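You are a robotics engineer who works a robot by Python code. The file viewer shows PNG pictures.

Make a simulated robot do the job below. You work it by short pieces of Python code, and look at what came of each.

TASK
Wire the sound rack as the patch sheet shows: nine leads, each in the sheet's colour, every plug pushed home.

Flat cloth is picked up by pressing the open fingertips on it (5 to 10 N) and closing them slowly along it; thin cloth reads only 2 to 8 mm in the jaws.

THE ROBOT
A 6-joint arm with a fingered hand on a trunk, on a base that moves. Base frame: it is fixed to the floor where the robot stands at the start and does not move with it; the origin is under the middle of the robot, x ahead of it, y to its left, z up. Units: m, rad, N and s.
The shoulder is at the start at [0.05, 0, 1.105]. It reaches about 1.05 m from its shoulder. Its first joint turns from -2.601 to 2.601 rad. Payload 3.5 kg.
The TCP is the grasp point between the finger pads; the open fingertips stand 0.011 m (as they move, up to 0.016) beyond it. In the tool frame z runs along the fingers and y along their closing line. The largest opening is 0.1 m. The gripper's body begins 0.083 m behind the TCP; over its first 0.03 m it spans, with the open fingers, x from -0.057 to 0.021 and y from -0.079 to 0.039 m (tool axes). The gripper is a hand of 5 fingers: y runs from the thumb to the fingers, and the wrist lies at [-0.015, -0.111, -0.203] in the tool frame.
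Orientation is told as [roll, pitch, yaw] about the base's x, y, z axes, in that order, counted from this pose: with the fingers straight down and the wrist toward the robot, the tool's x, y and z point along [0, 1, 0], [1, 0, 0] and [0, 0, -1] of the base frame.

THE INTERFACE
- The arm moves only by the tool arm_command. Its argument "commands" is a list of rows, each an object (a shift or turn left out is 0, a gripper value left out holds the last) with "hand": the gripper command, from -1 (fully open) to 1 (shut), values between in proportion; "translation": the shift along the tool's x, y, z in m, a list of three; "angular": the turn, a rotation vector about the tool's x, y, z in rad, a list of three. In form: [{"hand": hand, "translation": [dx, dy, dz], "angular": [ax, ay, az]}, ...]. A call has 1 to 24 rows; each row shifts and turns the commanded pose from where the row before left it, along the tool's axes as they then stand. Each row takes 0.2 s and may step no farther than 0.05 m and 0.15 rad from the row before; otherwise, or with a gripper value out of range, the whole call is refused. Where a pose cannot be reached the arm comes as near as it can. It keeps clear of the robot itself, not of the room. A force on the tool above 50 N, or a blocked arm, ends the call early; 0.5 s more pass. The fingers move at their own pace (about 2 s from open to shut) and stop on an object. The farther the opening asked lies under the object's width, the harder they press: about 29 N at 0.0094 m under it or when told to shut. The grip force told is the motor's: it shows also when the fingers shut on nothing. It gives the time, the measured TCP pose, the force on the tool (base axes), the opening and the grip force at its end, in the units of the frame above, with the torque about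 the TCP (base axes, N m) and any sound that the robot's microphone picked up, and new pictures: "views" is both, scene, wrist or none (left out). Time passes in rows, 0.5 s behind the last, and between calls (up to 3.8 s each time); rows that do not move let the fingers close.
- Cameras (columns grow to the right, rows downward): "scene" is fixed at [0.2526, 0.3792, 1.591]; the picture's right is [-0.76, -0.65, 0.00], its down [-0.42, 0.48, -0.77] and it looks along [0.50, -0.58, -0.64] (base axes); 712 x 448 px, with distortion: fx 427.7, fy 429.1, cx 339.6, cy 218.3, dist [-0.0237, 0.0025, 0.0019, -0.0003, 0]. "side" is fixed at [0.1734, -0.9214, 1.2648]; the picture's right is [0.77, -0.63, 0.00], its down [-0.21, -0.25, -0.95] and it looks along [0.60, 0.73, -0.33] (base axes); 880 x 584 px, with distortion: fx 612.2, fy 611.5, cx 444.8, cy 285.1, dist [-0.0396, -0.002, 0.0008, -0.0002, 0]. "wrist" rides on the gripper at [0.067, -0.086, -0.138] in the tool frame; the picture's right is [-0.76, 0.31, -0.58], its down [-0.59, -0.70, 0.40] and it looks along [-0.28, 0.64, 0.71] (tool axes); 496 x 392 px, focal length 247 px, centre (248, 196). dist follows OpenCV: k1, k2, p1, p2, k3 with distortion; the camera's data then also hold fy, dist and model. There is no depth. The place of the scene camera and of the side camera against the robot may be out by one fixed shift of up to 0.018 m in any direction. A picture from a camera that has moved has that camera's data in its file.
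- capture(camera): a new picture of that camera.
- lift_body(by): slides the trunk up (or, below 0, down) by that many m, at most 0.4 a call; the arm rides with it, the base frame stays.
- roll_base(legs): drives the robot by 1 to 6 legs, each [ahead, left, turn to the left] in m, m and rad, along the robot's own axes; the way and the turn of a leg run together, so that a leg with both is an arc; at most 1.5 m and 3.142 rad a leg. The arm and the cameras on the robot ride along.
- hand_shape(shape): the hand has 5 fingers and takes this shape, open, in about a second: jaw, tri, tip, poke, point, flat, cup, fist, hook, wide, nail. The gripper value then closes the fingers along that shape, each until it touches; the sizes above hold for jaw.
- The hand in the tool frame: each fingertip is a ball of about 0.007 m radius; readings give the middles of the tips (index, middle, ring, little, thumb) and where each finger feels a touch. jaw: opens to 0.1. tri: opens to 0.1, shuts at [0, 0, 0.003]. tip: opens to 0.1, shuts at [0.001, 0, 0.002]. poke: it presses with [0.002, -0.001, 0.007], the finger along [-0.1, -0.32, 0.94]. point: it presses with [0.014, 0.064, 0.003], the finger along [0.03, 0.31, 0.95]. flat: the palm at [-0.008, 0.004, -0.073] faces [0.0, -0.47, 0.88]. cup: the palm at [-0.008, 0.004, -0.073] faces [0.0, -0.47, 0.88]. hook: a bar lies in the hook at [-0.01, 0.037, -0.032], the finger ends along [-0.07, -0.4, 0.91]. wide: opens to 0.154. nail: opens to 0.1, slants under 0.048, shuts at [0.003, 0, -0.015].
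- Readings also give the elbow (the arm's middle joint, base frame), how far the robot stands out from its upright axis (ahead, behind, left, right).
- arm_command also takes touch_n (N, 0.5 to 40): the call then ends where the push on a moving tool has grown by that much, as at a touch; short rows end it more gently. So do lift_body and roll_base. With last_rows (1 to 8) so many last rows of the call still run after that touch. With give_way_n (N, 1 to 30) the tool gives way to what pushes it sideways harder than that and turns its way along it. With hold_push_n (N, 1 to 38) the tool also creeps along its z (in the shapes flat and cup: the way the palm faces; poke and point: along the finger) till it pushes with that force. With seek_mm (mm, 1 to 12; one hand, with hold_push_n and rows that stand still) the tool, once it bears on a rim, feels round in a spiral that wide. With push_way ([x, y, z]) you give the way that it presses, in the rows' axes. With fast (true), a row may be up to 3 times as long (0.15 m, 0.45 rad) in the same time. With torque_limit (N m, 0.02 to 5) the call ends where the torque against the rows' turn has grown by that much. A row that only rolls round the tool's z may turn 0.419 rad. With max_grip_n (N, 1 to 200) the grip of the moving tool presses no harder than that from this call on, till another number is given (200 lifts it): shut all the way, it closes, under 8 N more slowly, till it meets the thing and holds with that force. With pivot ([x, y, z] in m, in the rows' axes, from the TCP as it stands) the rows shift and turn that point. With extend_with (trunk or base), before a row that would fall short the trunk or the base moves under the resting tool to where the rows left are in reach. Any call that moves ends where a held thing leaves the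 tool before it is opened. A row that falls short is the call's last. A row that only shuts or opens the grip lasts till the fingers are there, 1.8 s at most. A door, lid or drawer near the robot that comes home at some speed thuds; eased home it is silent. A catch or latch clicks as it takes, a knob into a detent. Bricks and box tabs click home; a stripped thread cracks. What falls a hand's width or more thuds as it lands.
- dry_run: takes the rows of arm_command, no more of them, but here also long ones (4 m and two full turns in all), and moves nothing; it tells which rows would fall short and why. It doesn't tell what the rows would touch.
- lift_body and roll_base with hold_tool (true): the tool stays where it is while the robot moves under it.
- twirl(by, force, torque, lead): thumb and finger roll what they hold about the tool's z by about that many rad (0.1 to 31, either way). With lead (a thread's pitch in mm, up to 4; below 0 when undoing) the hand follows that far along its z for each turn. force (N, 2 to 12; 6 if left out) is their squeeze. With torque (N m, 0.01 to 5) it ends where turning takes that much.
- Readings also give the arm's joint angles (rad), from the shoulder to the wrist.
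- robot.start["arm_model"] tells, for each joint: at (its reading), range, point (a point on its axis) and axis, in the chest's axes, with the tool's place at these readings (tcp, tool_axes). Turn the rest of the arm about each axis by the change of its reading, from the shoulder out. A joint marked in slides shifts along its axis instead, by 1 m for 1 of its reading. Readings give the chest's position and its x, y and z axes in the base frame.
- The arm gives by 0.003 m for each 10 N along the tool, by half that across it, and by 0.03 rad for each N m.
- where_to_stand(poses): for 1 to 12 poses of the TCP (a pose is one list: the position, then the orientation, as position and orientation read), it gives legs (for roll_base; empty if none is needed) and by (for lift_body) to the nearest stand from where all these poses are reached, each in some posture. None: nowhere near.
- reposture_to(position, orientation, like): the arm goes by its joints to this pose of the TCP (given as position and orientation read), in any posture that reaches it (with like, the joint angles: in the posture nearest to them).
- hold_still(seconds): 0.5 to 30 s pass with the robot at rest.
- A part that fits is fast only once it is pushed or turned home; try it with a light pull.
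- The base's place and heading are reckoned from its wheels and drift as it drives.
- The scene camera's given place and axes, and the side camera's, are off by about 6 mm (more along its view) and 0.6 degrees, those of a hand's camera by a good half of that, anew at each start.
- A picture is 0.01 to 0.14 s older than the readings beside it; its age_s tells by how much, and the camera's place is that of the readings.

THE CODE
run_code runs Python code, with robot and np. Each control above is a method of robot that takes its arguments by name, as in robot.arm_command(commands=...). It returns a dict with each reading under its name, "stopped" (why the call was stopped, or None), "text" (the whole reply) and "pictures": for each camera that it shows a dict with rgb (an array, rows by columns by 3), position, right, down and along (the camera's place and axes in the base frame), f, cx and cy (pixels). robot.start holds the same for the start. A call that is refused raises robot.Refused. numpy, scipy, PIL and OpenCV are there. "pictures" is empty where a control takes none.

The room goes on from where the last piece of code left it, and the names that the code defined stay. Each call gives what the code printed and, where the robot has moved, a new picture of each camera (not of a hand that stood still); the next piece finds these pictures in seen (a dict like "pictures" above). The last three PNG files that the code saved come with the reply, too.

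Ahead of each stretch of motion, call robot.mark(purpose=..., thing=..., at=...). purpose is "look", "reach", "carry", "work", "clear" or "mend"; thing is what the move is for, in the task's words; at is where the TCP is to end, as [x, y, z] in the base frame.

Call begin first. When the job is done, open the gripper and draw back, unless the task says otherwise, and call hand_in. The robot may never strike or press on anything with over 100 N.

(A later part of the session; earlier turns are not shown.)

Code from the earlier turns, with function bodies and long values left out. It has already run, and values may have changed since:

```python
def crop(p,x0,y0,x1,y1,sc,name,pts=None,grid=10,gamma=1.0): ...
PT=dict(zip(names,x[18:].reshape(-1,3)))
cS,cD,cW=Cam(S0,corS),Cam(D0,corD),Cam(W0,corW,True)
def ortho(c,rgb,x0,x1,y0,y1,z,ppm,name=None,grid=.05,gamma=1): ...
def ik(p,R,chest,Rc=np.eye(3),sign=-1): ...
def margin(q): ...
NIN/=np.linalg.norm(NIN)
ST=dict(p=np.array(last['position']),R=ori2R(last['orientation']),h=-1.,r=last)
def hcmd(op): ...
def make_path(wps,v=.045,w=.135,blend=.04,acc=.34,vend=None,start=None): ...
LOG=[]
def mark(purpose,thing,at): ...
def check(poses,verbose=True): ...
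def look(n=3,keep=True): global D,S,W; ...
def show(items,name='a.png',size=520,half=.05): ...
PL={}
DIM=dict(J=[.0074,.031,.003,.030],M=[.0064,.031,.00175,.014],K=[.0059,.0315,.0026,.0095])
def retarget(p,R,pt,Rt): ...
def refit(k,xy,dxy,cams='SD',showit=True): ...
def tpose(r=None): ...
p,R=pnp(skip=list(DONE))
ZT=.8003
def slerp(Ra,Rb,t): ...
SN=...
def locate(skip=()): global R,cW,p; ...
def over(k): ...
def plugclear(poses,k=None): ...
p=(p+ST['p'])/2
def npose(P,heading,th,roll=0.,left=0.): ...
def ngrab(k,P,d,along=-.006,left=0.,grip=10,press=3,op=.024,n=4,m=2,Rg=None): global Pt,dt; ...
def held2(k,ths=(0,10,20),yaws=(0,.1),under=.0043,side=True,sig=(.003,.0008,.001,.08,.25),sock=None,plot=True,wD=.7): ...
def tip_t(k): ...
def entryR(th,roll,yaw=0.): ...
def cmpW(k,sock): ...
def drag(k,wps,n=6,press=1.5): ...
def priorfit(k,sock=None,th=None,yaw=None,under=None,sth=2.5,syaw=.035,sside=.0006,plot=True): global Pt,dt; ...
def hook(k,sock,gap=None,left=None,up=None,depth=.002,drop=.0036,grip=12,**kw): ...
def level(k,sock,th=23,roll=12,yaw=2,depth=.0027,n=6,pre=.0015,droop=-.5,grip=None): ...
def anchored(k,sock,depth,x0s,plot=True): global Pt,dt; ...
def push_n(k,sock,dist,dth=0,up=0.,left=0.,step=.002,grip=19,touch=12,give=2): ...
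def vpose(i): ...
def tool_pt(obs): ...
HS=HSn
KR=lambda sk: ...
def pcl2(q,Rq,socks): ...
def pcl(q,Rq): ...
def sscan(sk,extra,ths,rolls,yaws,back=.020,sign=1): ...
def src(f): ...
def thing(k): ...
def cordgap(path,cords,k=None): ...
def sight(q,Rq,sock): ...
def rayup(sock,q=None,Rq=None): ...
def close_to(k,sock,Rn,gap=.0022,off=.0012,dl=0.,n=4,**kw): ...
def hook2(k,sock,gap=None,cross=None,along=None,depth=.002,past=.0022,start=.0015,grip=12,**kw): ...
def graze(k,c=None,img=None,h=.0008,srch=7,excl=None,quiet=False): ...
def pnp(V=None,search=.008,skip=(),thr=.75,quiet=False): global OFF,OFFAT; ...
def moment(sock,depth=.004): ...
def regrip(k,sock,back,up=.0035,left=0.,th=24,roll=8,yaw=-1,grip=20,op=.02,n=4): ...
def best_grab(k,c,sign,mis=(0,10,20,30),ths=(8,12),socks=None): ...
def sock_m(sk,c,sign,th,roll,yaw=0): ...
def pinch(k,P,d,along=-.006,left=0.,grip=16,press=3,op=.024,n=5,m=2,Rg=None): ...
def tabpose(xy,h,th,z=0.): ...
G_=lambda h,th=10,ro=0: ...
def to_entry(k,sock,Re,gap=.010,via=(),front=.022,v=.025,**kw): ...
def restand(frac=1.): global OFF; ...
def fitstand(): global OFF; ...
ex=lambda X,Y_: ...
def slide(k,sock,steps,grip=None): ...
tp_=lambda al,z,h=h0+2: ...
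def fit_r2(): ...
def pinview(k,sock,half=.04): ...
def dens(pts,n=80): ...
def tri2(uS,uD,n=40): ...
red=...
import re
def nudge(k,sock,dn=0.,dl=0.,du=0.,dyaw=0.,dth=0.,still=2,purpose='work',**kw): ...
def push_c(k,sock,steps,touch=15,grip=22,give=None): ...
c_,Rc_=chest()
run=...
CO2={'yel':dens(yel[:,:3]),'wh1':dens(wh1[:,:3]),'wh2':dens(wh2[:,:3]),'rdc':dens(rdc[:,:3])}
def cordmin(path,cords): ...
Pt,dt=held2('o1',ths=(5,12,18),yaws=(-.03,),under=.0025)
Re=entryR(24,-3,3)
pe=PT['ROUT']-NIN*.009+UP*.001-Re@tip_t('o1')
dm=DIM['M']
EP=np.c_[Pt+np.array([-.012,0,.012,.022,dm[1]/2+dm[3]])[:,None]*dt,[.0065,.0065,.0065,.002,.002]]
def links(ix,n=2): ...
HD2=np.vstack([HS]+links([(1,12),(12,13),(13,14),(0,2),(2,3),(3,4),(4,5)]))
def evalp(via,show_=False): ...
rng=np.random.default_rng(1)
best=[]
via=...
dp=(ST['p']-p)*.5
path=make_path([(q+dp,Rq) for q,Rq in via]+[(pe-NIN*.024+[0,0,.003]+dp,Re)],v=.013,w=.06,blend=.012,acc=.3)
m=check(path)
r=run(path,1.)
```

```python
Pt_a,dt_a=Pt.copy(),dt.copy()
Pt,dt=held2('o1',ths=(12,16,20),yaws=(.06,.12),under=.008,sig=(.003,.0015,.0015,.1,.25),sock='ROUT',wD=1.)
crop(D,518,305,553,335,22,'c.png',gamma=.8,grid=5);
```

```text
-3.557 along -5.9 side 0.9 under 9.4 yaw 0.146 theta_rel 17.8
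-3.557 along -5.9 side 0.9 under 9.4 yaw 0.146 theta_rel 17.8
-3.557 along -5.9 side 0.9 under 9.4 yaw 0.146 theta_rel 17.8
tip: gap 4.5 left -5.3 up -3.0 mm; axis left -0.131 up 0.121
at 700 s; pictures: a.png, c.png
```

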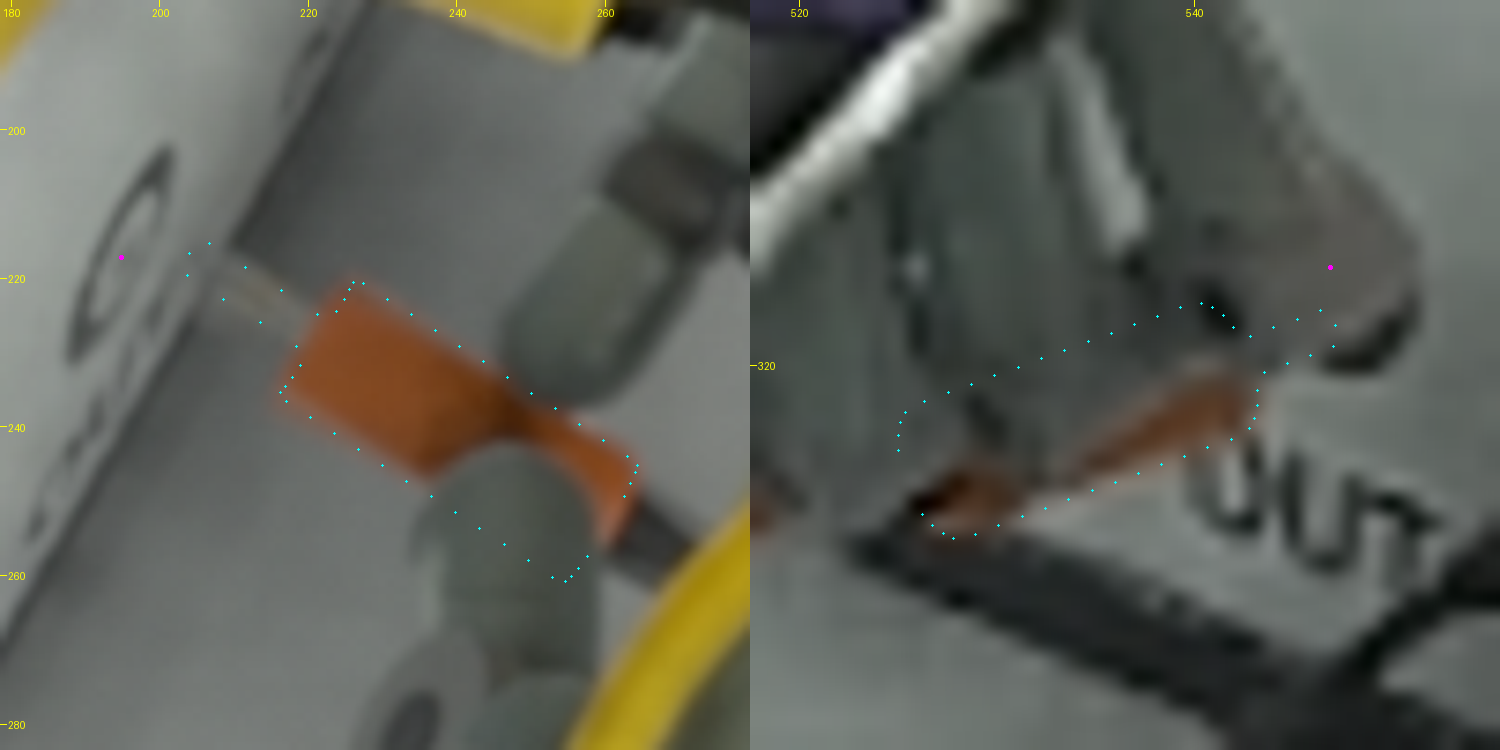

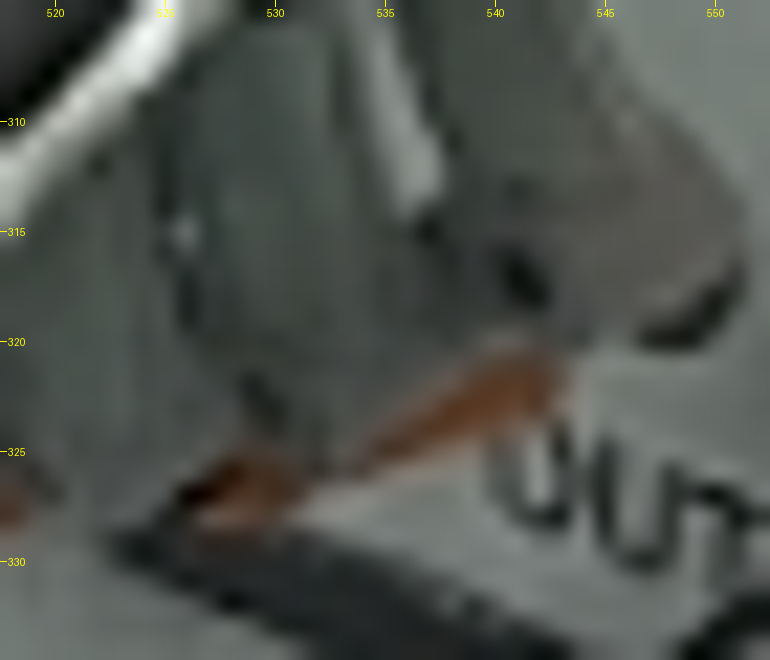

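```python
k='o1';sock='ROUT';Rn=entryR(24,-3,4.5)
Tt=tip_t(k);T0=p+R@Tt;u=rayup(sock,PT[sock]-Rn@Tt,Rn);e=PT[sock]-NIN*.0022+u*.0012-T0
path=[retarget(p,R,T0+e*f-slerp(R,Rn,f)@Tt,slerp(R,Rn,f)) for f in(.4,.8,1)];check(path);plugclear(path)
mark('work',thing(k)+' into '+SN[sock],path[-1][0]);r=run(path,1.,max_grip_n=6);print(r['fingertips'][0],r['fingertips'][4])
robot.capture(camera='wrist');locate()
Pt,dt=held2('o1',ths=(14,18,22),yaws=(.12,),under=.009,sig=(.003,.0015,.0015,.1,.25),sock='ROUT',wD=1.)
print(graze('ROUT',h=.0003,srch=4))
```

```text
3 rows; margin 0.629 (joint 1, row 0) max step [0.   0.   0.   0.   0.01 0.02 0.03] end [-0.05  1.3   0.    0.2  -0.83 -1.05  2.06] | table 0.049 (0, 12) rack 0.023 (0, 16)
gap to seated plugs 0.006, pin to rack 9.000
t 701.0 stop: stopped in row 3: the held thing left the tool; the commanded pose is now t | p [ 0.931  -0.2499  0.8404] err [ 0.5 -3.2 -3.5] F [-0.6, -0.2, 0.0] open 0.0 grip 7.7
[0.0075, 0.0014, -0.0182] [0.0019, -0.0078, -0.0159]
pnp ['ROUT'] offset [-1.1  0.1 -0.4] [ 0. -0. -0.] rms px 0.00 bad []
true-cmd mm [-1.1  0.1 -0.4] mrad [-0.  0.  0.]
-2.744 along -0.8 side 0.4 under 12.2 yaw 0.219 theta_rel 30.1
-2.543 along -6.9 side 1.3 under 11.5 yaw 0.015 theta_rel 26.0
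-2.45 along -3.4 side 0.9 under 11.3 yaw 0.117 theta_rel 24.8
tip: gap 11.1 left -4.0 up -9.5 mm; axis left -0.192 up -0.086
ROUT shift px [0. 0.] ncc 0.93
(array([197.7011, 217.2428]), np.float64(0.9325757145421651))
at 701 s; pictures: scene, wrist, side, a.png
```

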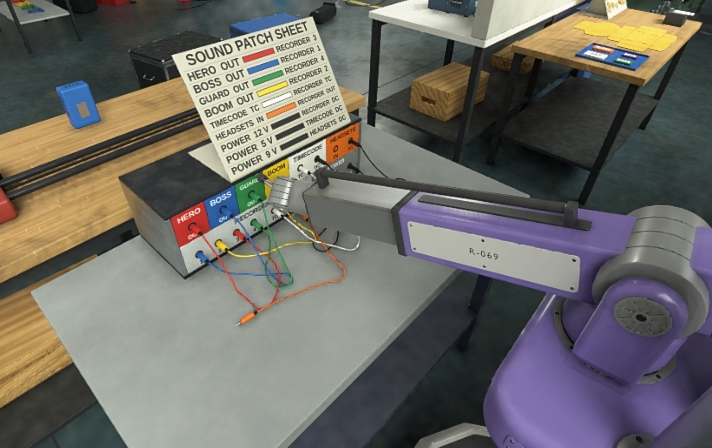

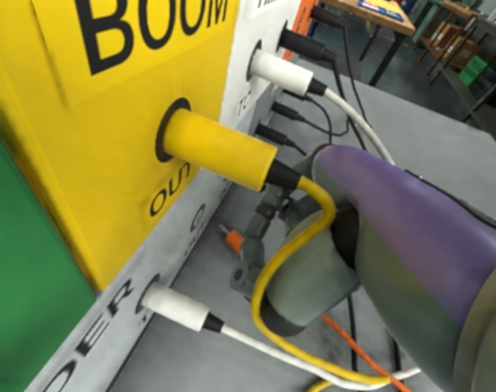

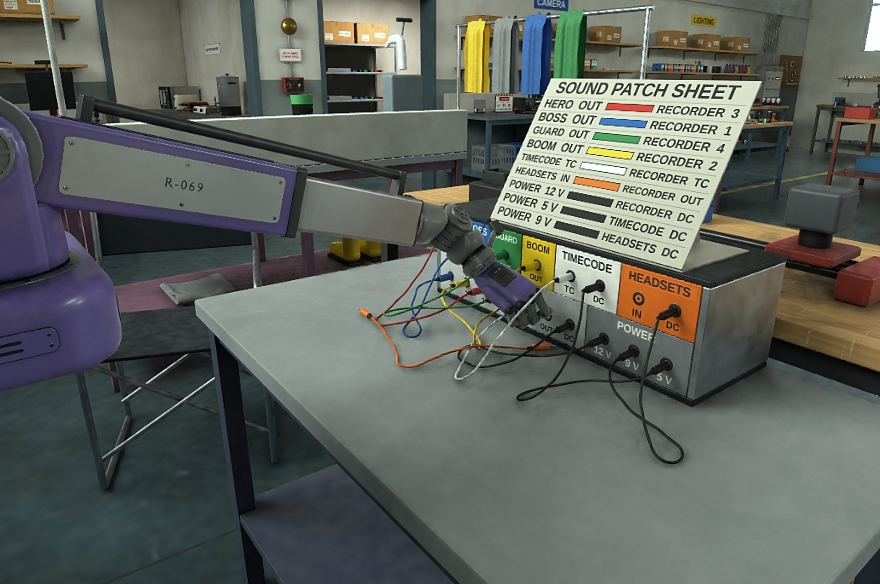

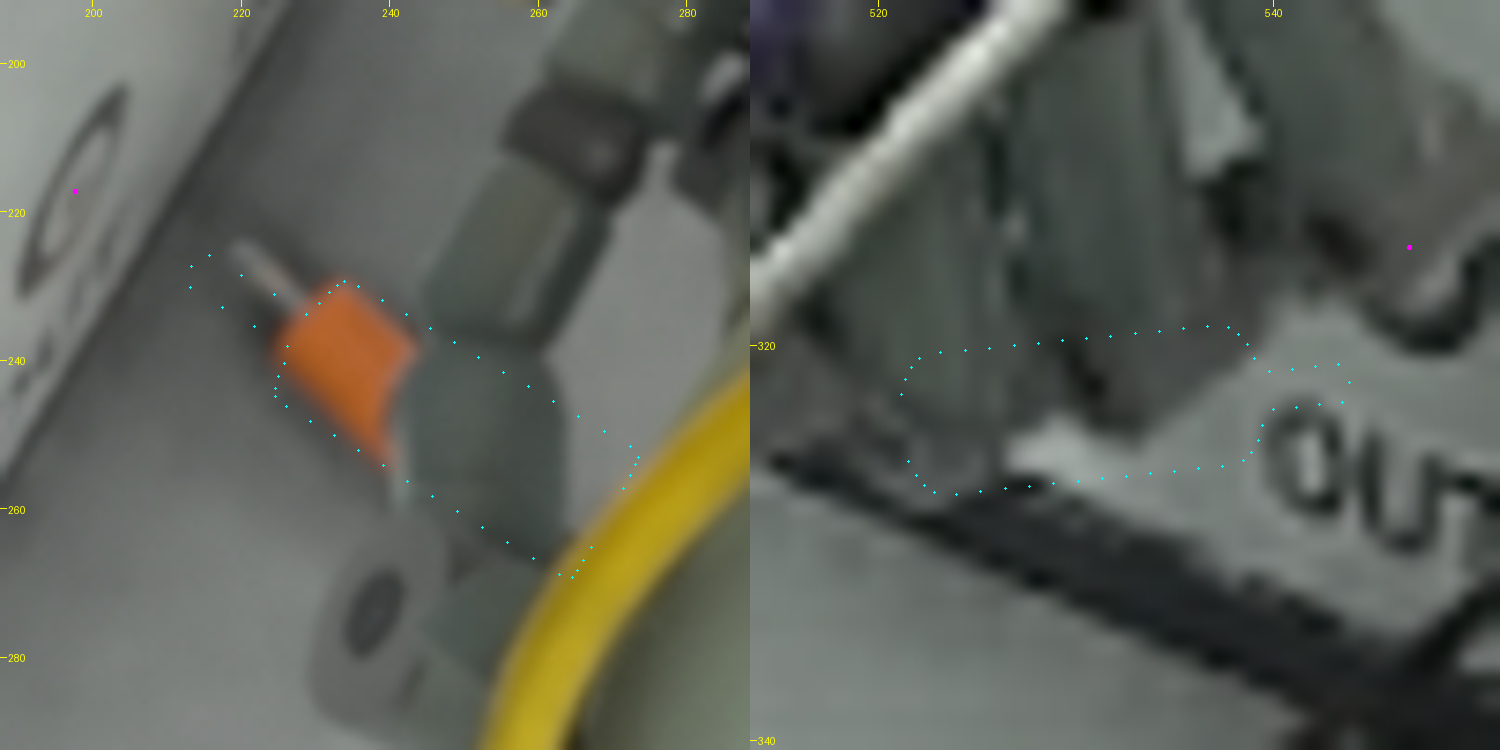

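```python
print([k for k in LOG[-1].keys()])
prev=None
for i,r_ in enumerate(LOG):
    if i<125: continue
    tc=[l for l in r_['text'].split('\n') if l.startswith('touch')]
    if not tc: prev=None;continue
    v=[eval(x) for x in re.findall(r'\[[-\d\., e]+\]',tc[0].split(':',1)[1])]
    q,Rq=tpose(r_);t=np.array(r_['fingertips'])
    if q[0]>.925: continue
    print(i,round(r_['time'],1),q.round(2),'grip',r_.get('grip_force',r_.get('grip force')),'op',r_.get('gripper_opening',r_.get('opening')),'z',[round(x[2]*1e3,1) for x in v],'x',[round(x[0]*1e3,1) for x in v])
```

```text
['stopped', 'text', 'time', 'position', 'orientation', 'contact_force', 'wrist_torque', 'opening', 'finger_force', 'shape', 'fingertips', 'joint angles', 'elbow', "joints allow a turn about the tool's z of", 'trunk travel left (down, up)', 'robot x, y, heading', 'stands out', 'chest position', 'chest axes', 'stopped in row 3', 'pictures']
135 369.8 [ 0.84 -0.4   0.79] grip None op 0.0085 z [-14.1, -14.6] x [3.7, 1.3]
136 371.0 [ 0.84 -0.4   0.79] grip None op 0.006 z [-14.8, -15.3] x [4.3, 1.4]
137 373.2 [ 0.85 -0.39  0.83] grip None op 0.006 z [-13.3, -14.4] x [4.5, 0.9]
138 374.0 [ 0.85 -0.39  0.83] grip None op 0.0045 z [-14.1, -13.2] x [4.4, 3.6]
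139 376.8 [ 0.91 -0.38  0.83] grip None op 0.0026 z [-13.4, -8.8] x [4.7, 2.1]
144 388.6 [ 0.91 -0.39  0.79] grip None op 0.0061 z [-13.2, -15.0] x [3.6, 2.1]
145 390.5 [ 0.83 -0.39  0.8 ] grip None op 0.0052 z [-13.9, -12.5] x [3.2, 2.9]
146 393.1 [ 0.83 -0.39  0.79] grip None op 0.0064 z [-14.9, -15.1] x [4.4, 2.0]
147 394.9 [ 0.85 -0.39  0.83] grip None op 0.0063 z [-14.3, -14.5] x [3.5, 2.1]
148 397.3 [ 0.92 -0.38  0.83] grip None op 0.0063 z [-14.4, -12.5] x [5.2, 3.6]
156 411.7 [ 0.6  -0.33  0.79] grip None op 0.0069 z [-16.2, -12.2] x [8.2, 5.0]
157 413.3 [ 0.6  -0.33  0.81] grip None op 0.0051 z [-14.6, -14.1] x [4.7, 2.8]
158 417.3 [ 0.77 -0.15  0.84] grip None op 0.005 z [-14.3, -14.2] x [4.5, 2.2]
167 436.7 [ 0.61 -0.3   0.79] grip None op 0.0063 z [-15.1, -14.8] x [4.3, 2.4]
168 440.2 [ 0.81 -0.32  0.92] grip None op 0.0033 z [-13.8, -10.9] x [3.6, 0.6]
169 442.7 [ 0.92 -0.3   0.93] grip None op 0.0031 z [-12.5, -8.9] x [2.5, 0.4]
179 464.8 [0.92 0.13 0.79] grip None op 0.0042 z [-14.5, -14.5] x [3.7, 3.5]
180 467.4 [0.8  0.07 0.79] grip None op 0.0038 z [-14.6, -14.0] x [4.1, 3.3]
185 481.6 [0.62 0.14 0.79] grip None op 0.0062 z [-15.0, -13.5] x [4.8, 4.3]
186 483.1 [0.63 0.14 0.81] grip None op 0.0033 z [-14.8, -13.3] x [3.6, 3.1]
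187 486.5 [0.67 0.04 0.84] grip None op 0.0041 z [-14.3, -14.3] x [3.8, 4.3]
188 490.8 [ 0.64 -0.3   0.85] grip None op 0.004 z [-13.5, -10.1] x [4.4, 2.9]
189 494.5 [ 0.69 -0.6   0.84] grip None op 0.0035 z [-12.7, -11.2] x [3.7, 2.6]
190 498.6 [ 0.58 -0.78  0.84] grip None op 0.0034 z [-13.4, -10.8] x [3.9, 3.2]
191 502.6 [ 0.85 -0.53  0.84] grip None op 0.0031 z [-13.1, -10.2] x [4.9, 2.3]
192 504.9 [ 0.91 -0.5   0.83] grip None op 0.0031 z [-13.5, -10.9] x [3.2, 2.1]
193 505.9 [ 0.92 -0.5   0.84] grip None op 0.0031 z [-12.6, -9.6] x [4.0, 2.5]
205 531.3 [ 0.57 -0.24  0.79] grip None op 0.0065 z [-14.1, -11.3] x [6.9, 5.5]
206 536.4 [ 0.62 -0.32  0.92] grip None op 0.0051 z [-13.0, -12.7] x [3.7, 3.6]
207 538.3 [ 0.8  -0.38  0.92] grip None op 0.005 z [-12.5, -12.8] x [4.3, 2.3]
208 540.5 [ 0.92 -0.36  0.92] grip None op 0.0043 z [-14.4, -11.7] x [4.5, 2.8]
216 555.4 [ 0.7  -0.14  0.8 ] grip None op 0.0001 z [-9.6, -11.7] x [0.6, 1.9]
217 557.5 [ 0.73 -0.12  0.8 ] grip None op 0.0001 z [-10.1, -9.3] x [0.7, 1.5]
222 567.6 [ 0.67 -0.11  0.79] grip None op 0.0075 z [-14.6, -12.6] x [6.5, 2.3]
223 569.1 [ 0.67 -0.11  0.82] grip None op 0.0076 z [-15.2, -12.8] x [2.9, -1.6]
224 572.2 [0.81 0.02 0.94] grip None op 0.0074 z [-14.7, -12.7] x [3.3, -0.7]
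235 599.3 [0.82 0.08 0.79] grip None op 0.0059 z [-14.3, -11.9] x [5.5, 3.0]
236 601.3 [0.79 0.1  0.86] grip None op 0.0035 z [-14.5, -12.8] x [3.6, 3.0]
237 604.9 [0.71 0.19 1.15] grip None op 0.0035 z [-13.8, -13.1] x [2.1, 3.2]
238 609.2 [0.57 0.22 1.22] grip None op 0.0029 z [-12.9, -12.1] x [3.1, 3.3]
239 614.0 [ 0.67 -0.38  1.21] grip None op 0.0029 z [-13.7, -12.1] x [3.1, 3.8]
240 618.8 [ 0.82 -0.55  0.92] grip None op 0.0033 z [-13.4, -11.8] x [3.5, 2.8]
241 621.7 [ 0.92 -0.44  0.83] grip None op 0.0031 z [-11.9, -12.6] x [3.1, 2.7]
252 645.4 [ 0.59 -0.44  0.79] grip None op 0.0073 z [-15.6, -16.1] x [4.3, 1.7]
253 650.1 [ 0.87 -0.49  0.92] grip None op 0.0046 z [-14.1, -12.9] x [4.3, 3.9]
254 652.2 [ 0.92 -0.5   0.92] grip None op 0.0045 z [-13.9, -13.2] x [3.5, 2.4]
263 670.4 [0.84 0.11 0.79] grip None op 0.0065 z [-14.7, -12.1] x [6.7, 5.6]
264 672.6 [0.8  0.12 0.87] grip None op 0.0069 z [-15.0, -14.2] x [4.5, 3.6]
265 678.3 [0.63 0.12 1.19] grip None op 0.0031 z [-12.4, -8.8] x [4.6, 2.0]
266 682.6 [ 0.67 -0.19  0.81] grip None op 0.0034 z [-11.6, -8.8] x [2.3, 0.7]
267 683.4 [ 0.67 -0.19  0.8 ] grip None op 0.0034 z [-11.9, -7.8] x [3.1, 0.4]
268 686.0 [ 0.67 -0.19  0.79] grip None op 0.0061 z [-14.7, -13.0] x [6.0, 3.5]
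270 691.5 [ 0.67 -0.19  0.79] grip None op 0.007 z [-15.4, -12.4] x [7.0, 4.2]
271 694.6 [ 0.79 -0.28  0.93] grip None op 0.0039 z [-10.7, -7.8] x [2.8, 1.3]
272 698.1 [ 0.9  -0.25  0.84] grip None op 0.0027 z [-9.6, -7.5] x [1.1, 3.1]
at 701 s; pictures: none, as the robot has not moved
```

```python
print([(i,LOG[i]['finger_force'],LOG[i]['opening']) for i in list(range(135,149))+list(range(156,173))+list(range(185,194))+list(range(205,209)) if 'touch' in LOG[i]['text']])
print(LOG[-1]['text'][:600])
ortho(cS,S['rgb'],.55,1.0,-.45,.25,ZT+.003,1600,'b.png');crop(D,340,270,620,400,5,'c.png',gamma=.8);
```

```text
[(135, 5.8, 0.0085), (136, 14.0, 0.006), (137, 6.4, 0.006), (138, 12.6, 0.0045), (139, 13.1, 0.0026), (140, 16.9, 0.0028), (141, 12.6, 0.0029), (142, 16.5, 0.0029), (144, 8.3, 0.0061), (145, 3.7, 0.0052), (146, 15.9, 0.0064), (147, 7.6, 0.0063), (148, 7.8, 0.0063), (156, 8.6, 0.0069), (157, 7.4, 0.0051), (158, 7.6, 0.005), (159, 7.1, 0.0048), (160, 7.1, 0.0048), (161, 5.3, 0.0045), (162, 8.7, 0.0037), (163, 18.9, 0.0026), (164, 23.6, 0.0017), (167, 6.9, 0.0063), (168, 7.5, 0.0033), (169, 7.6, 0.0031), (170, 7.3, 0.0031), (171, 6.4, 0.0027), (172, 12.6, 0.0025), (185, 11.2, 0.0062), (186, 14.5, 0.0033), (187, 12.6, 0.0041), (188, 12.2, 0.004), (189, 13.2, 0.0035), (190, 13.1, 0.0034), (191, 12.3, 0.0031), (192, 12.9, 0.0031), (193, 13.1, 0.0031), (205, 16.0, 0.0065), (206, 6.7, 0.0051), (207, 6.5, 0.005), (208, 13.4, 0.0043)]
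time: 701.0
position: [0.9303, -0.2428, 0.8404]
orientation: [0.423, -0.061, -1.571]
contact_force: [-0.6, -0.2, 0.0]
wrist_torque: [-0.03, -0.13, 0.02]
opening: 0.0
finger_force: 7.7
shape: nail
fingertips: [[0.0075, 0.0014, -0.0182], [-0.0079, -0.0161, -0.0493], [-0.0229, -0.0182, -0.0559], [-0.0317, -0.0173, -0.0627], [0.0019, -0.0078, -0.0159]]
joint angles: [-0.058, 1.29, 0.0, 0.201, -0.848, -1.08, 2.098]
elbow: [0.7369, -0.126, 1.0416]
joints allow a turn about the tool's z of: [1.396, -1.222]
trunk travel left (down, up): [-0.697, 0.013]
robot x, y, heading: [0.125, -0.159, -0.003]
stan
at 701 s; pictures: b.png, c.png
```

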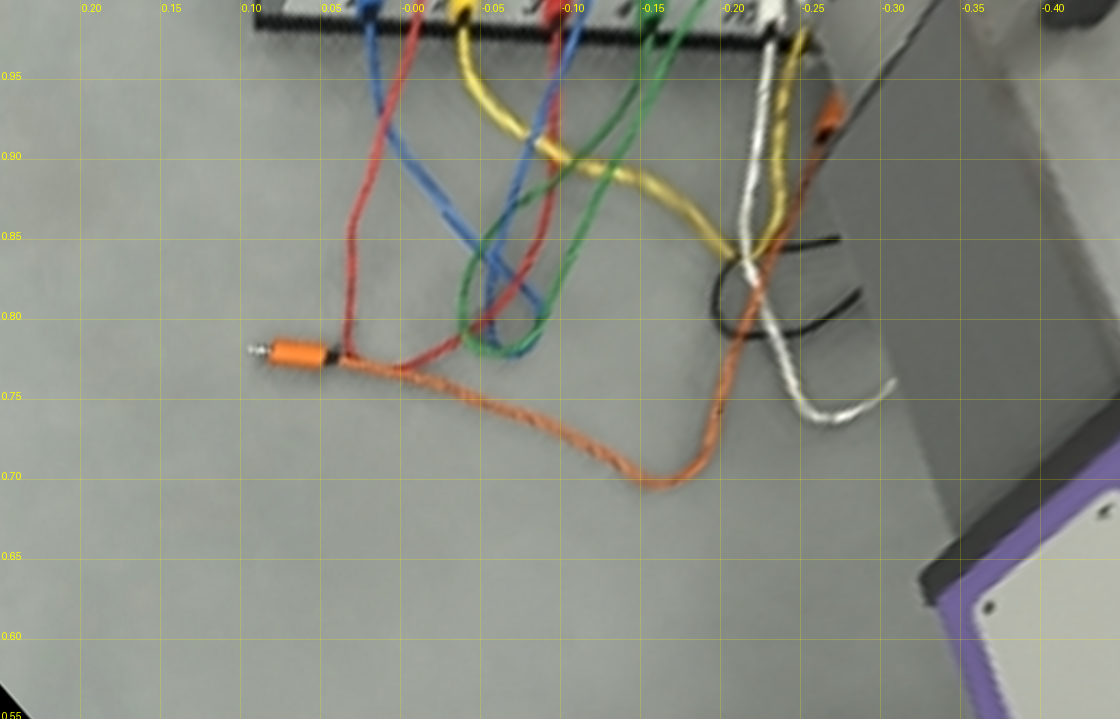

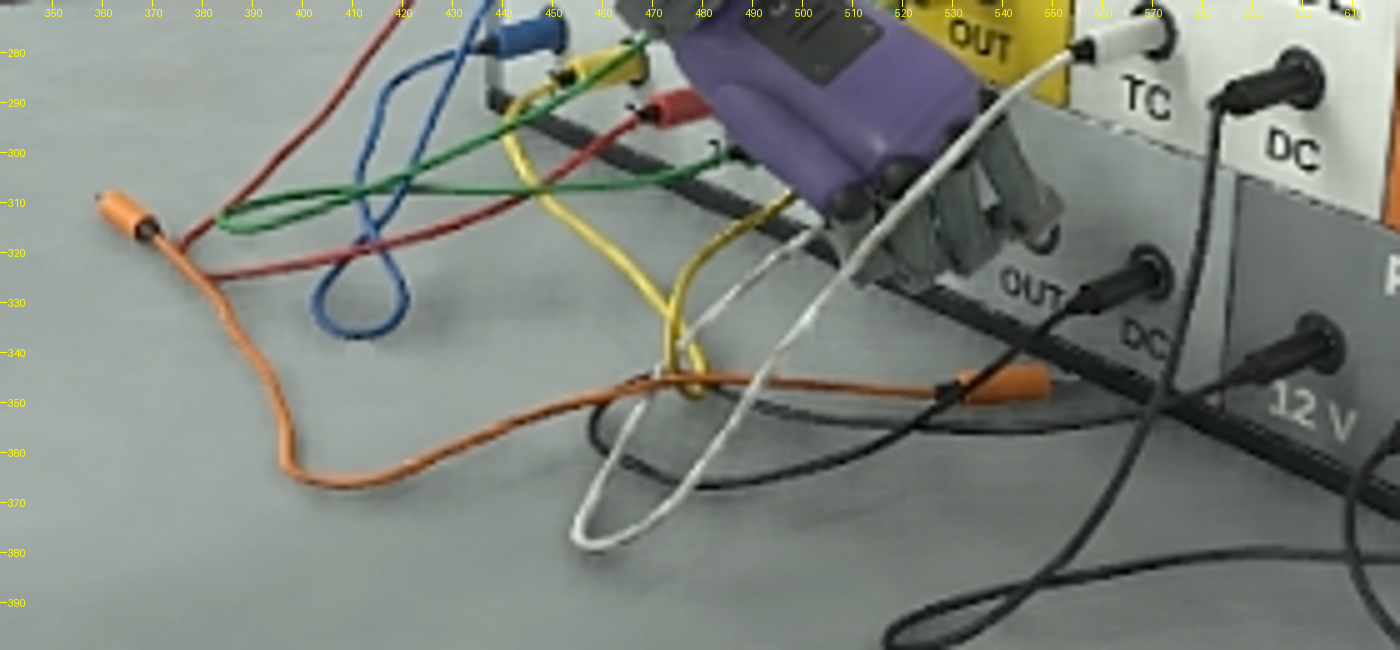

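```python
it=refit('o2',np.array([.779,.066]),np.array([.05,1.]),'SD');show(it,size=600)
P,d=PL['o2'];h0=np.degrees(np.arctan2(d[1],d[0]));print(h0)
for h in(h0-15,h0,h0+15):
    pg,Rg=npose(P-d*.0065,h,12);print(round(h),margin(ik(pg,Rg,c_,Rc_,-1)));cordgap([(pg,Rg)],{'red':dens(red[:,:3])})
print(ST['p'],p)
```

```text
o2 [0.7761 0.0663 0.8067] [0.104  0.9946 0.    ]
84.02922747054204
69 (np.float64(0.3894918740679909), 3)
[0.776 0.06  0.793]  red   -0 s 3 t[-6.  7.  6.]
84 (np.float64(0.36884297061422266), 3)
[0.776 0.06  0.793]  red   -1 s 6 t[-5.  4.  7.]
99 (np.float64(0.39660422635230563), 3)
[0.776 0.06  0.793]  red   -1 s 7 t[3. 2. 9.]
[ 0.931  -0.2499  0.8404] [ 0.93   -0.2499  0.84  ]
at 701 s; pictures: a.png
```

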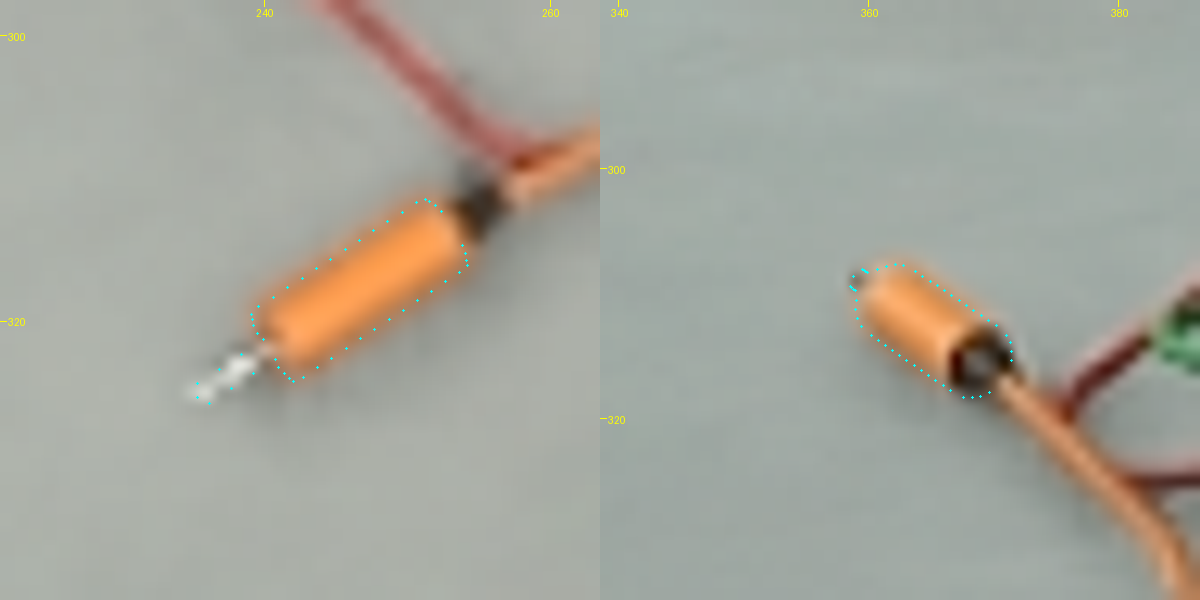

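```python
pg,Rg=npose(P-d*.0065,84,12)
out=make_path([(np.array([.90,-.249,.846]),entryR(24,-3,0)),(np.array([.872,-.250,.873]),entryR(23,-3,-3)),(np.array([.850,-.265,.895]),entryR(22,-3,-5)),(np.array([.822,-.262,.935]),entryR(20,-2,0))],v=.02,w=.1,blend=.012,acc=.35)
allp=make_path([(np.array([.90,-.249,.846]),entryR(24,-3,0)),(np.array([.872,-.250,.873]),entryR(23,-3,-3)),(np.array([.850,-.265,.895]),entryR(22,-3,-5)),(np.array([.815,-.26,.945]),entryR(20,-2,0)),(np.array([.775,-.09,.95]),G_(45,14)),(pg+[-.004,0,.085],G_(80,12)),(pg+[0,0,.011],Rg)],v=.03,w=.12,blend=.02,acc=.25)
m=check(allp);plugclear(allp);assert m[0]>.03
n0=next(i for i,(q,_) in enumerate(allp) if q[2]>.92)
mark('mend',thing('o2'),allp[-1][0]);run(allp,[hcmd(.012)]*n0+[hcmd(.026)]*(len(allp)-n0),max_grip_n=8)
robot.capture(camera='wrist');P,d=over('o2')
```

```text
24 rows; margin 0.028 (joint 3, row 14) max step [0.03 0.05 0.   0.02 0.05 0.06 0.11] end [-0.36  1.19  0.    0.07 -0.22 -0.54  0.67] | table 0.015 (23, 12) rack 0.027 (0, 16)
gap to seated plugs 0.010, pin to rack 9.000
Traceback (most recent call last):
  File "code395", line 4, in <module>
    m=check(allp);plugclear(allp);assert m[0]>.03
                                         ^^^^^^^^
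AssertionError
at 701 s; pictures: none, as the robot has not moved
```

```python
allp=make_path([(np.array([.90,-.249,.846]),entryR(24,-3,0)),(np.array([.872,-.250,.873]),entryR(23,-3,-3)),(np.array([.850,-.265,.895]),entryR(22,-3,-5)),(np.array([.818,-.26,.948]),entryR(20,-2,0)),(np.array([.795,-.09,.955]),G_(42,14)),(pg+[.002,0,.085],G_(80,12)),(pg+[0,0,.011],Rg)],v=.03,w=.12,blend=.02,acc=.25)
m=check(allp);plugclear(allp);assert m[0]>.03
n0=next(i for i,(q,_) in enumerate(allp) if q[2]>.92)
mark('mend',thing('o2'),allp[-1][0]);run(allp,[hcmd(.012)]*n0+[hcmd(.026)]*(len(allp)-n0),max_grip_n=8)
robot.capture(camera='wrist');P,d=over('o2')
```

```text
24 rows; margin 0.125 (joint 3, row 14) max step [0.03 0.05 0.   0.02 0.06 0.06 0.11] end [-0.36  1.19  0.    0.07 -0.22 -0.54  0.67] | table 0.015 (23, 12) rack 0.027 (0, 16)
gap to seated plugs 0.009, pin to rack 9.000
t 706.2 stop: - | p [0.7764 0.0613 0.8036] err [ 0.5  1.6 -0.8] F [0.5, 0.4, -0.5] open 0.0255 grip 0.1
no rings; offset [0. 0. 0.]
true-cmd mm [ 0.5  1.6 -0.8] mrad [-0.  0. -6.]
planned plug from pinch along/left/up mm [  4.9   0.3 -12.5] turn -0.0
seen plug from pinch along/left/up mm [  4.2   0.9 -12.5] turn 0.02
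at 706 s; pictures: scene, wrist, side, a.png
```

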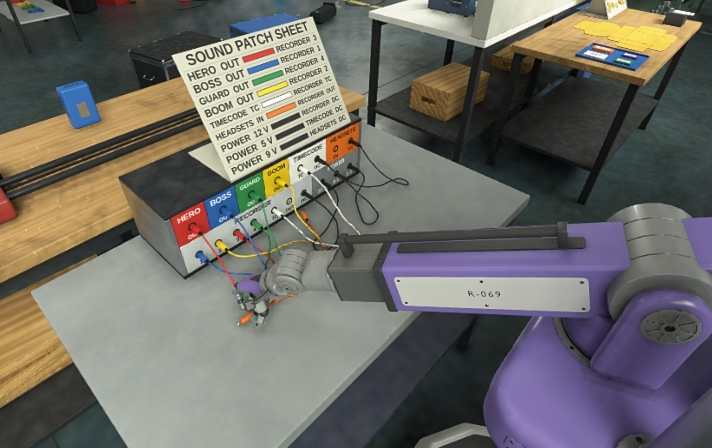

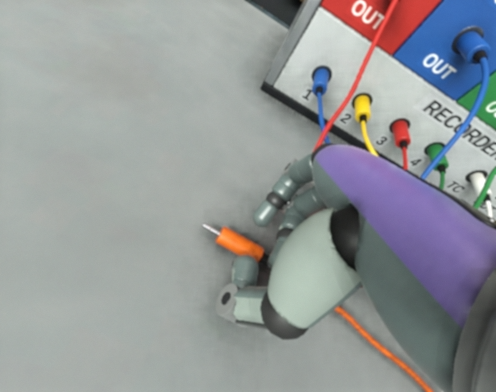

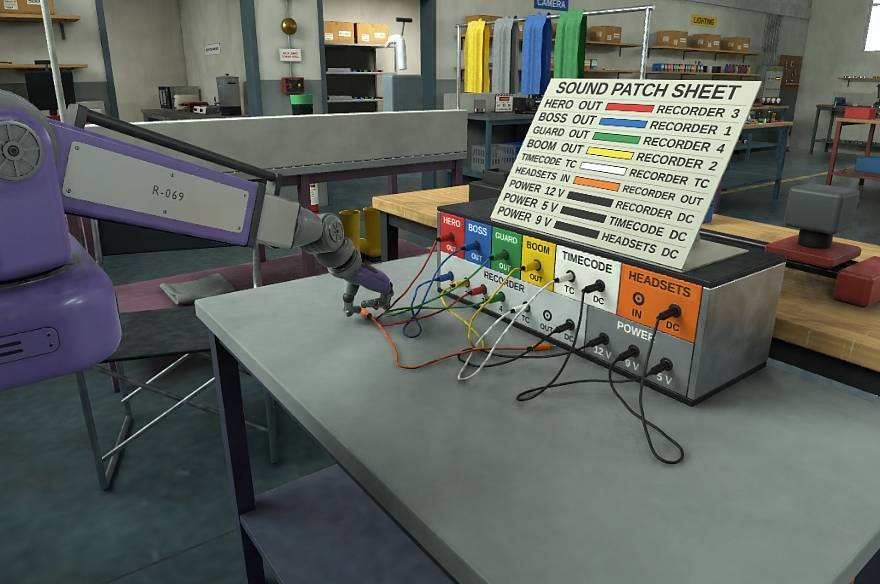

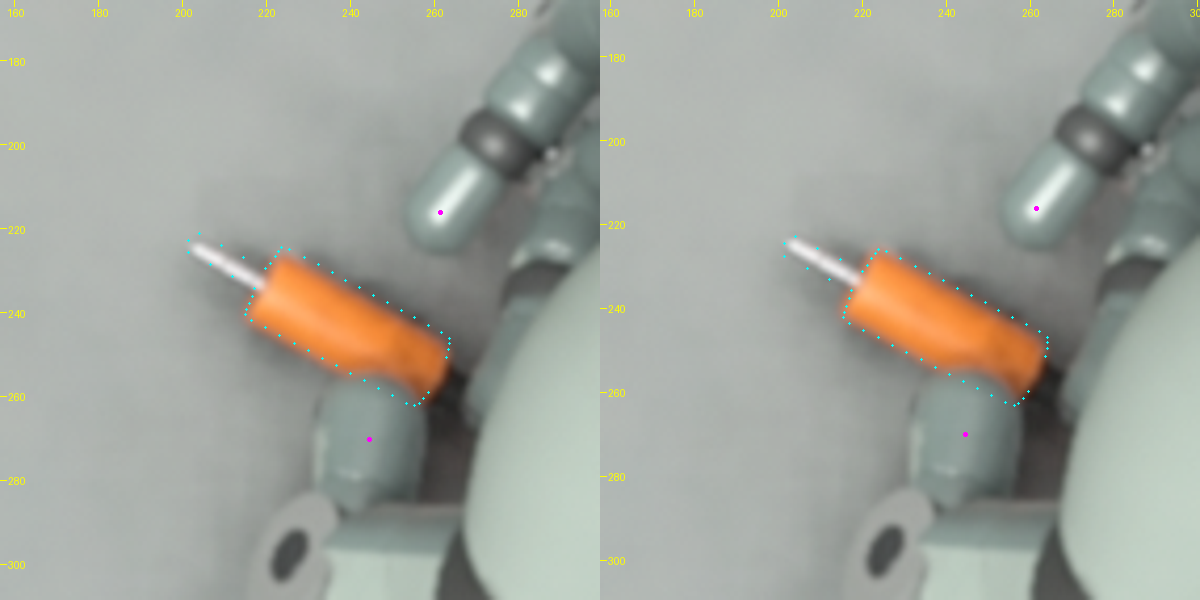

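```python
ngrab('o2',P,d,along=-.0065,grip=8,op=.026,n=6,press=4)
```

```text
t 708.8 stop: - | p [0.7769 0.0589 0.7927] err [ 1.5 -0.2 -0.7] F [-1.3, 0.4, 3.0] open 0.0059 grip 7.9
    mean force: [-0.07, 0.26, 3.4]
    touch: [[0.0039, 0.0043, -0.0145], -, -, -, [0.0018, -0.0069, -0.0136]]
tips [0.0038, 0.0103, -0.0154] [0.0026, -0.0123, -0.0152]
no rings; offset [0. 0. 0.]
true-cmd mm [ 1.5 -0.2 -0.7] mrad [-0. -0. -0.]
in hand [ 0.0091 -0.001  -0.0124] [0.9782 0.0101 0.2075] under the tips by 1.6 mm
tips along from centre [-0.0057, -0.0071] heights [0.0083 0.0078]
at 709 s; pictures: scene, wrist, side, a.png
```

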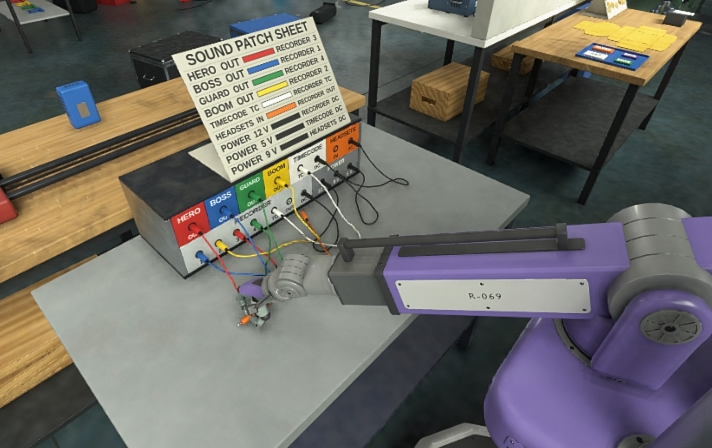

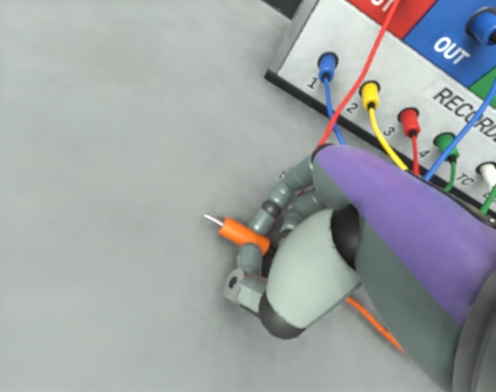

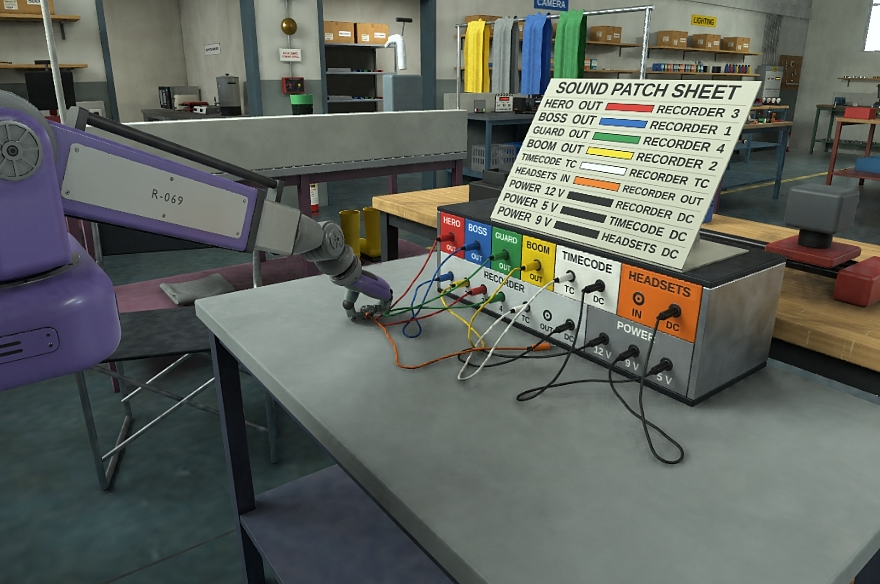

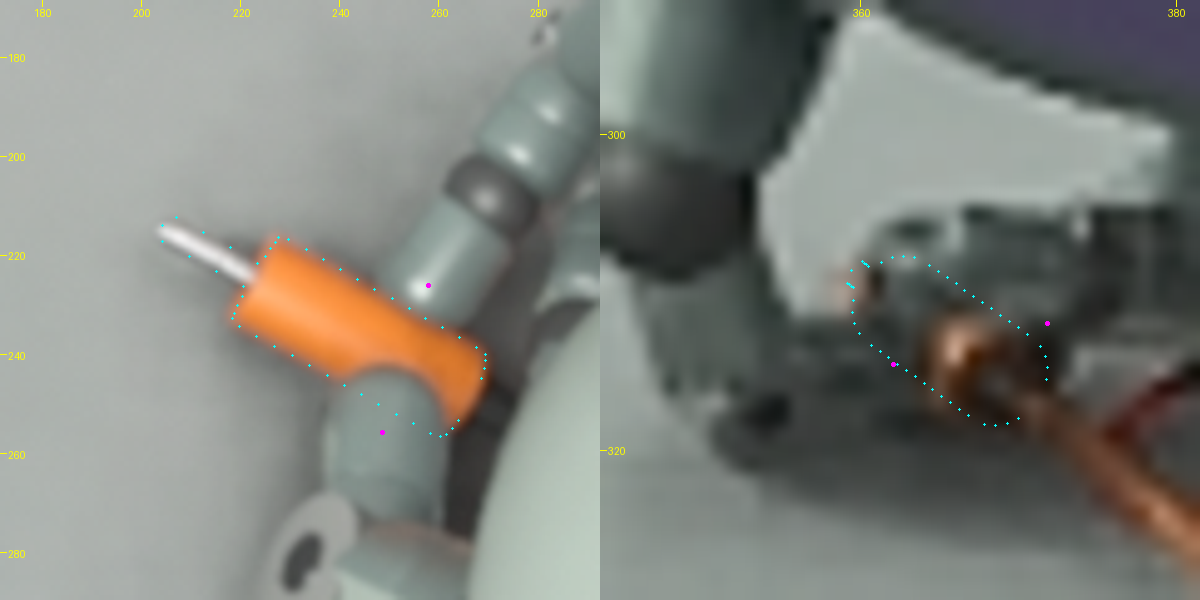

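```python
p0=ST['p'].copy();R0_=ST['R']
path=make_path([(p0+[-.002,0,.024],R0_),(np.array([.735,.03,.93]),G_(50,13)),(np.array([.70,-.04,1.02]),G_(15,15))],v=.028,w=.12,blend=.03,acc=.25);m=check(path);assert m[0]>.03
mark('mend',thing('o2')+' to '+SN['HIN'],path[-1][0]);r=run(path,1.,max_grip_n=7);print(r['fingertips'][0],r['fingertips'][4])
robot.capture(camera='wrist');locate()
Pt,dt=held2('o2',ths=(5,12),yaws=(0,),under=.0025,side=False)
crop(D,260,140,620,400,3.5,'c.png',gamma=.8,grid=50);
```

```text
14 rows; margin -0.034 (joint 3, row 11) max step [0.02 0.04 0.   0.01 0.11 0.11 0.19] end [-0.46  1.59  0.   -0.01 -0.68 -1.5   1.87] | table 0.010 (0, 12) rack 0.153 (0, 3)
Traceback (most recent call last):
  File "code398", line 2, in <module>
    path=make_path([(p0+[-.002,0,.024],R0_),(np.array([.735,.03,.93]),G_(50,13)),(np.array([.70,-.04,1.02]),G_(15,15))],v=.028,w=.12,blend=.03,acc=.25);m=check(path);assert m[0]>.03
                                                                                                                                                                             ^^^^^^^^
AssertionError
at 709 s; pictures: none, as the robot has not moved
```

```python
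path=make_path([(p0+[-.002,0,.024],R0_),(np.array([.755,.05,.92]),G_(42,13)),(np.array([.715,-.04,1.02]),G_(-8,14))],v=.028,w=.12,blend=.03,acc=.25);m=check(path);assert m[0]>.03
mark('mend',thing('o2')+' to '+SN['HIN'],path[-1][0]);r=run(path,1.,max_grip_n=7);print(r['fingertips'][0],r['fingertips'][4])
robot.capture(camera='wrist');locate()
Pt,dt=held2('o2',ths=(5,12),yaws=(0,),under=.0025,side=False)
crop(D,260,140,620,400,3.5,'c.png',gamma=.8,grid=50);
```

```text
18 rows; margin 0.211 (joint 3, row 6) max step [0.03 0.03 0.   0.01 0.11 0.1  0.2 ] end [-0.46  1.59  0.    0.06 -0.67 -1.76  2.17] | table 0.010 (0, 12) rack 0.153 (0, 3)
t 712.9 stop: - | p [ 0.7165 -0.0405  1.0186] err [ 1.5 -0.5 -1.4] F [0.0, 0.3, 0.0] open 0.0058 grip 3.2
    touch: [[0.0043, 0.0068, -0.0133], -, -, -, [0.0028, -0.006, -0.0137]]
[0.0042, 0.0099, -0.0145] [0.0024, -0.0125, -0.0151]
pnp ['ROUT', 'HIN'] offset [-2.1 -0.2 -0.6] [ 0.1 -0.6  1.5] rms px 0.02 bad []
true-cmd mm [-0.6 -0.7 -2. ] mrad [ 3. -4.  6.]
-2.847 along -7.2 side 0.4 under 2.7 yaw 0.004 theta_rel 11.7
-2.846 along -7.1 side 0.3 under 2.6 yaw 0.012 theta_rel 11.9
at 713 s; pictures: scene, wrist, side, a.png, c.png
```

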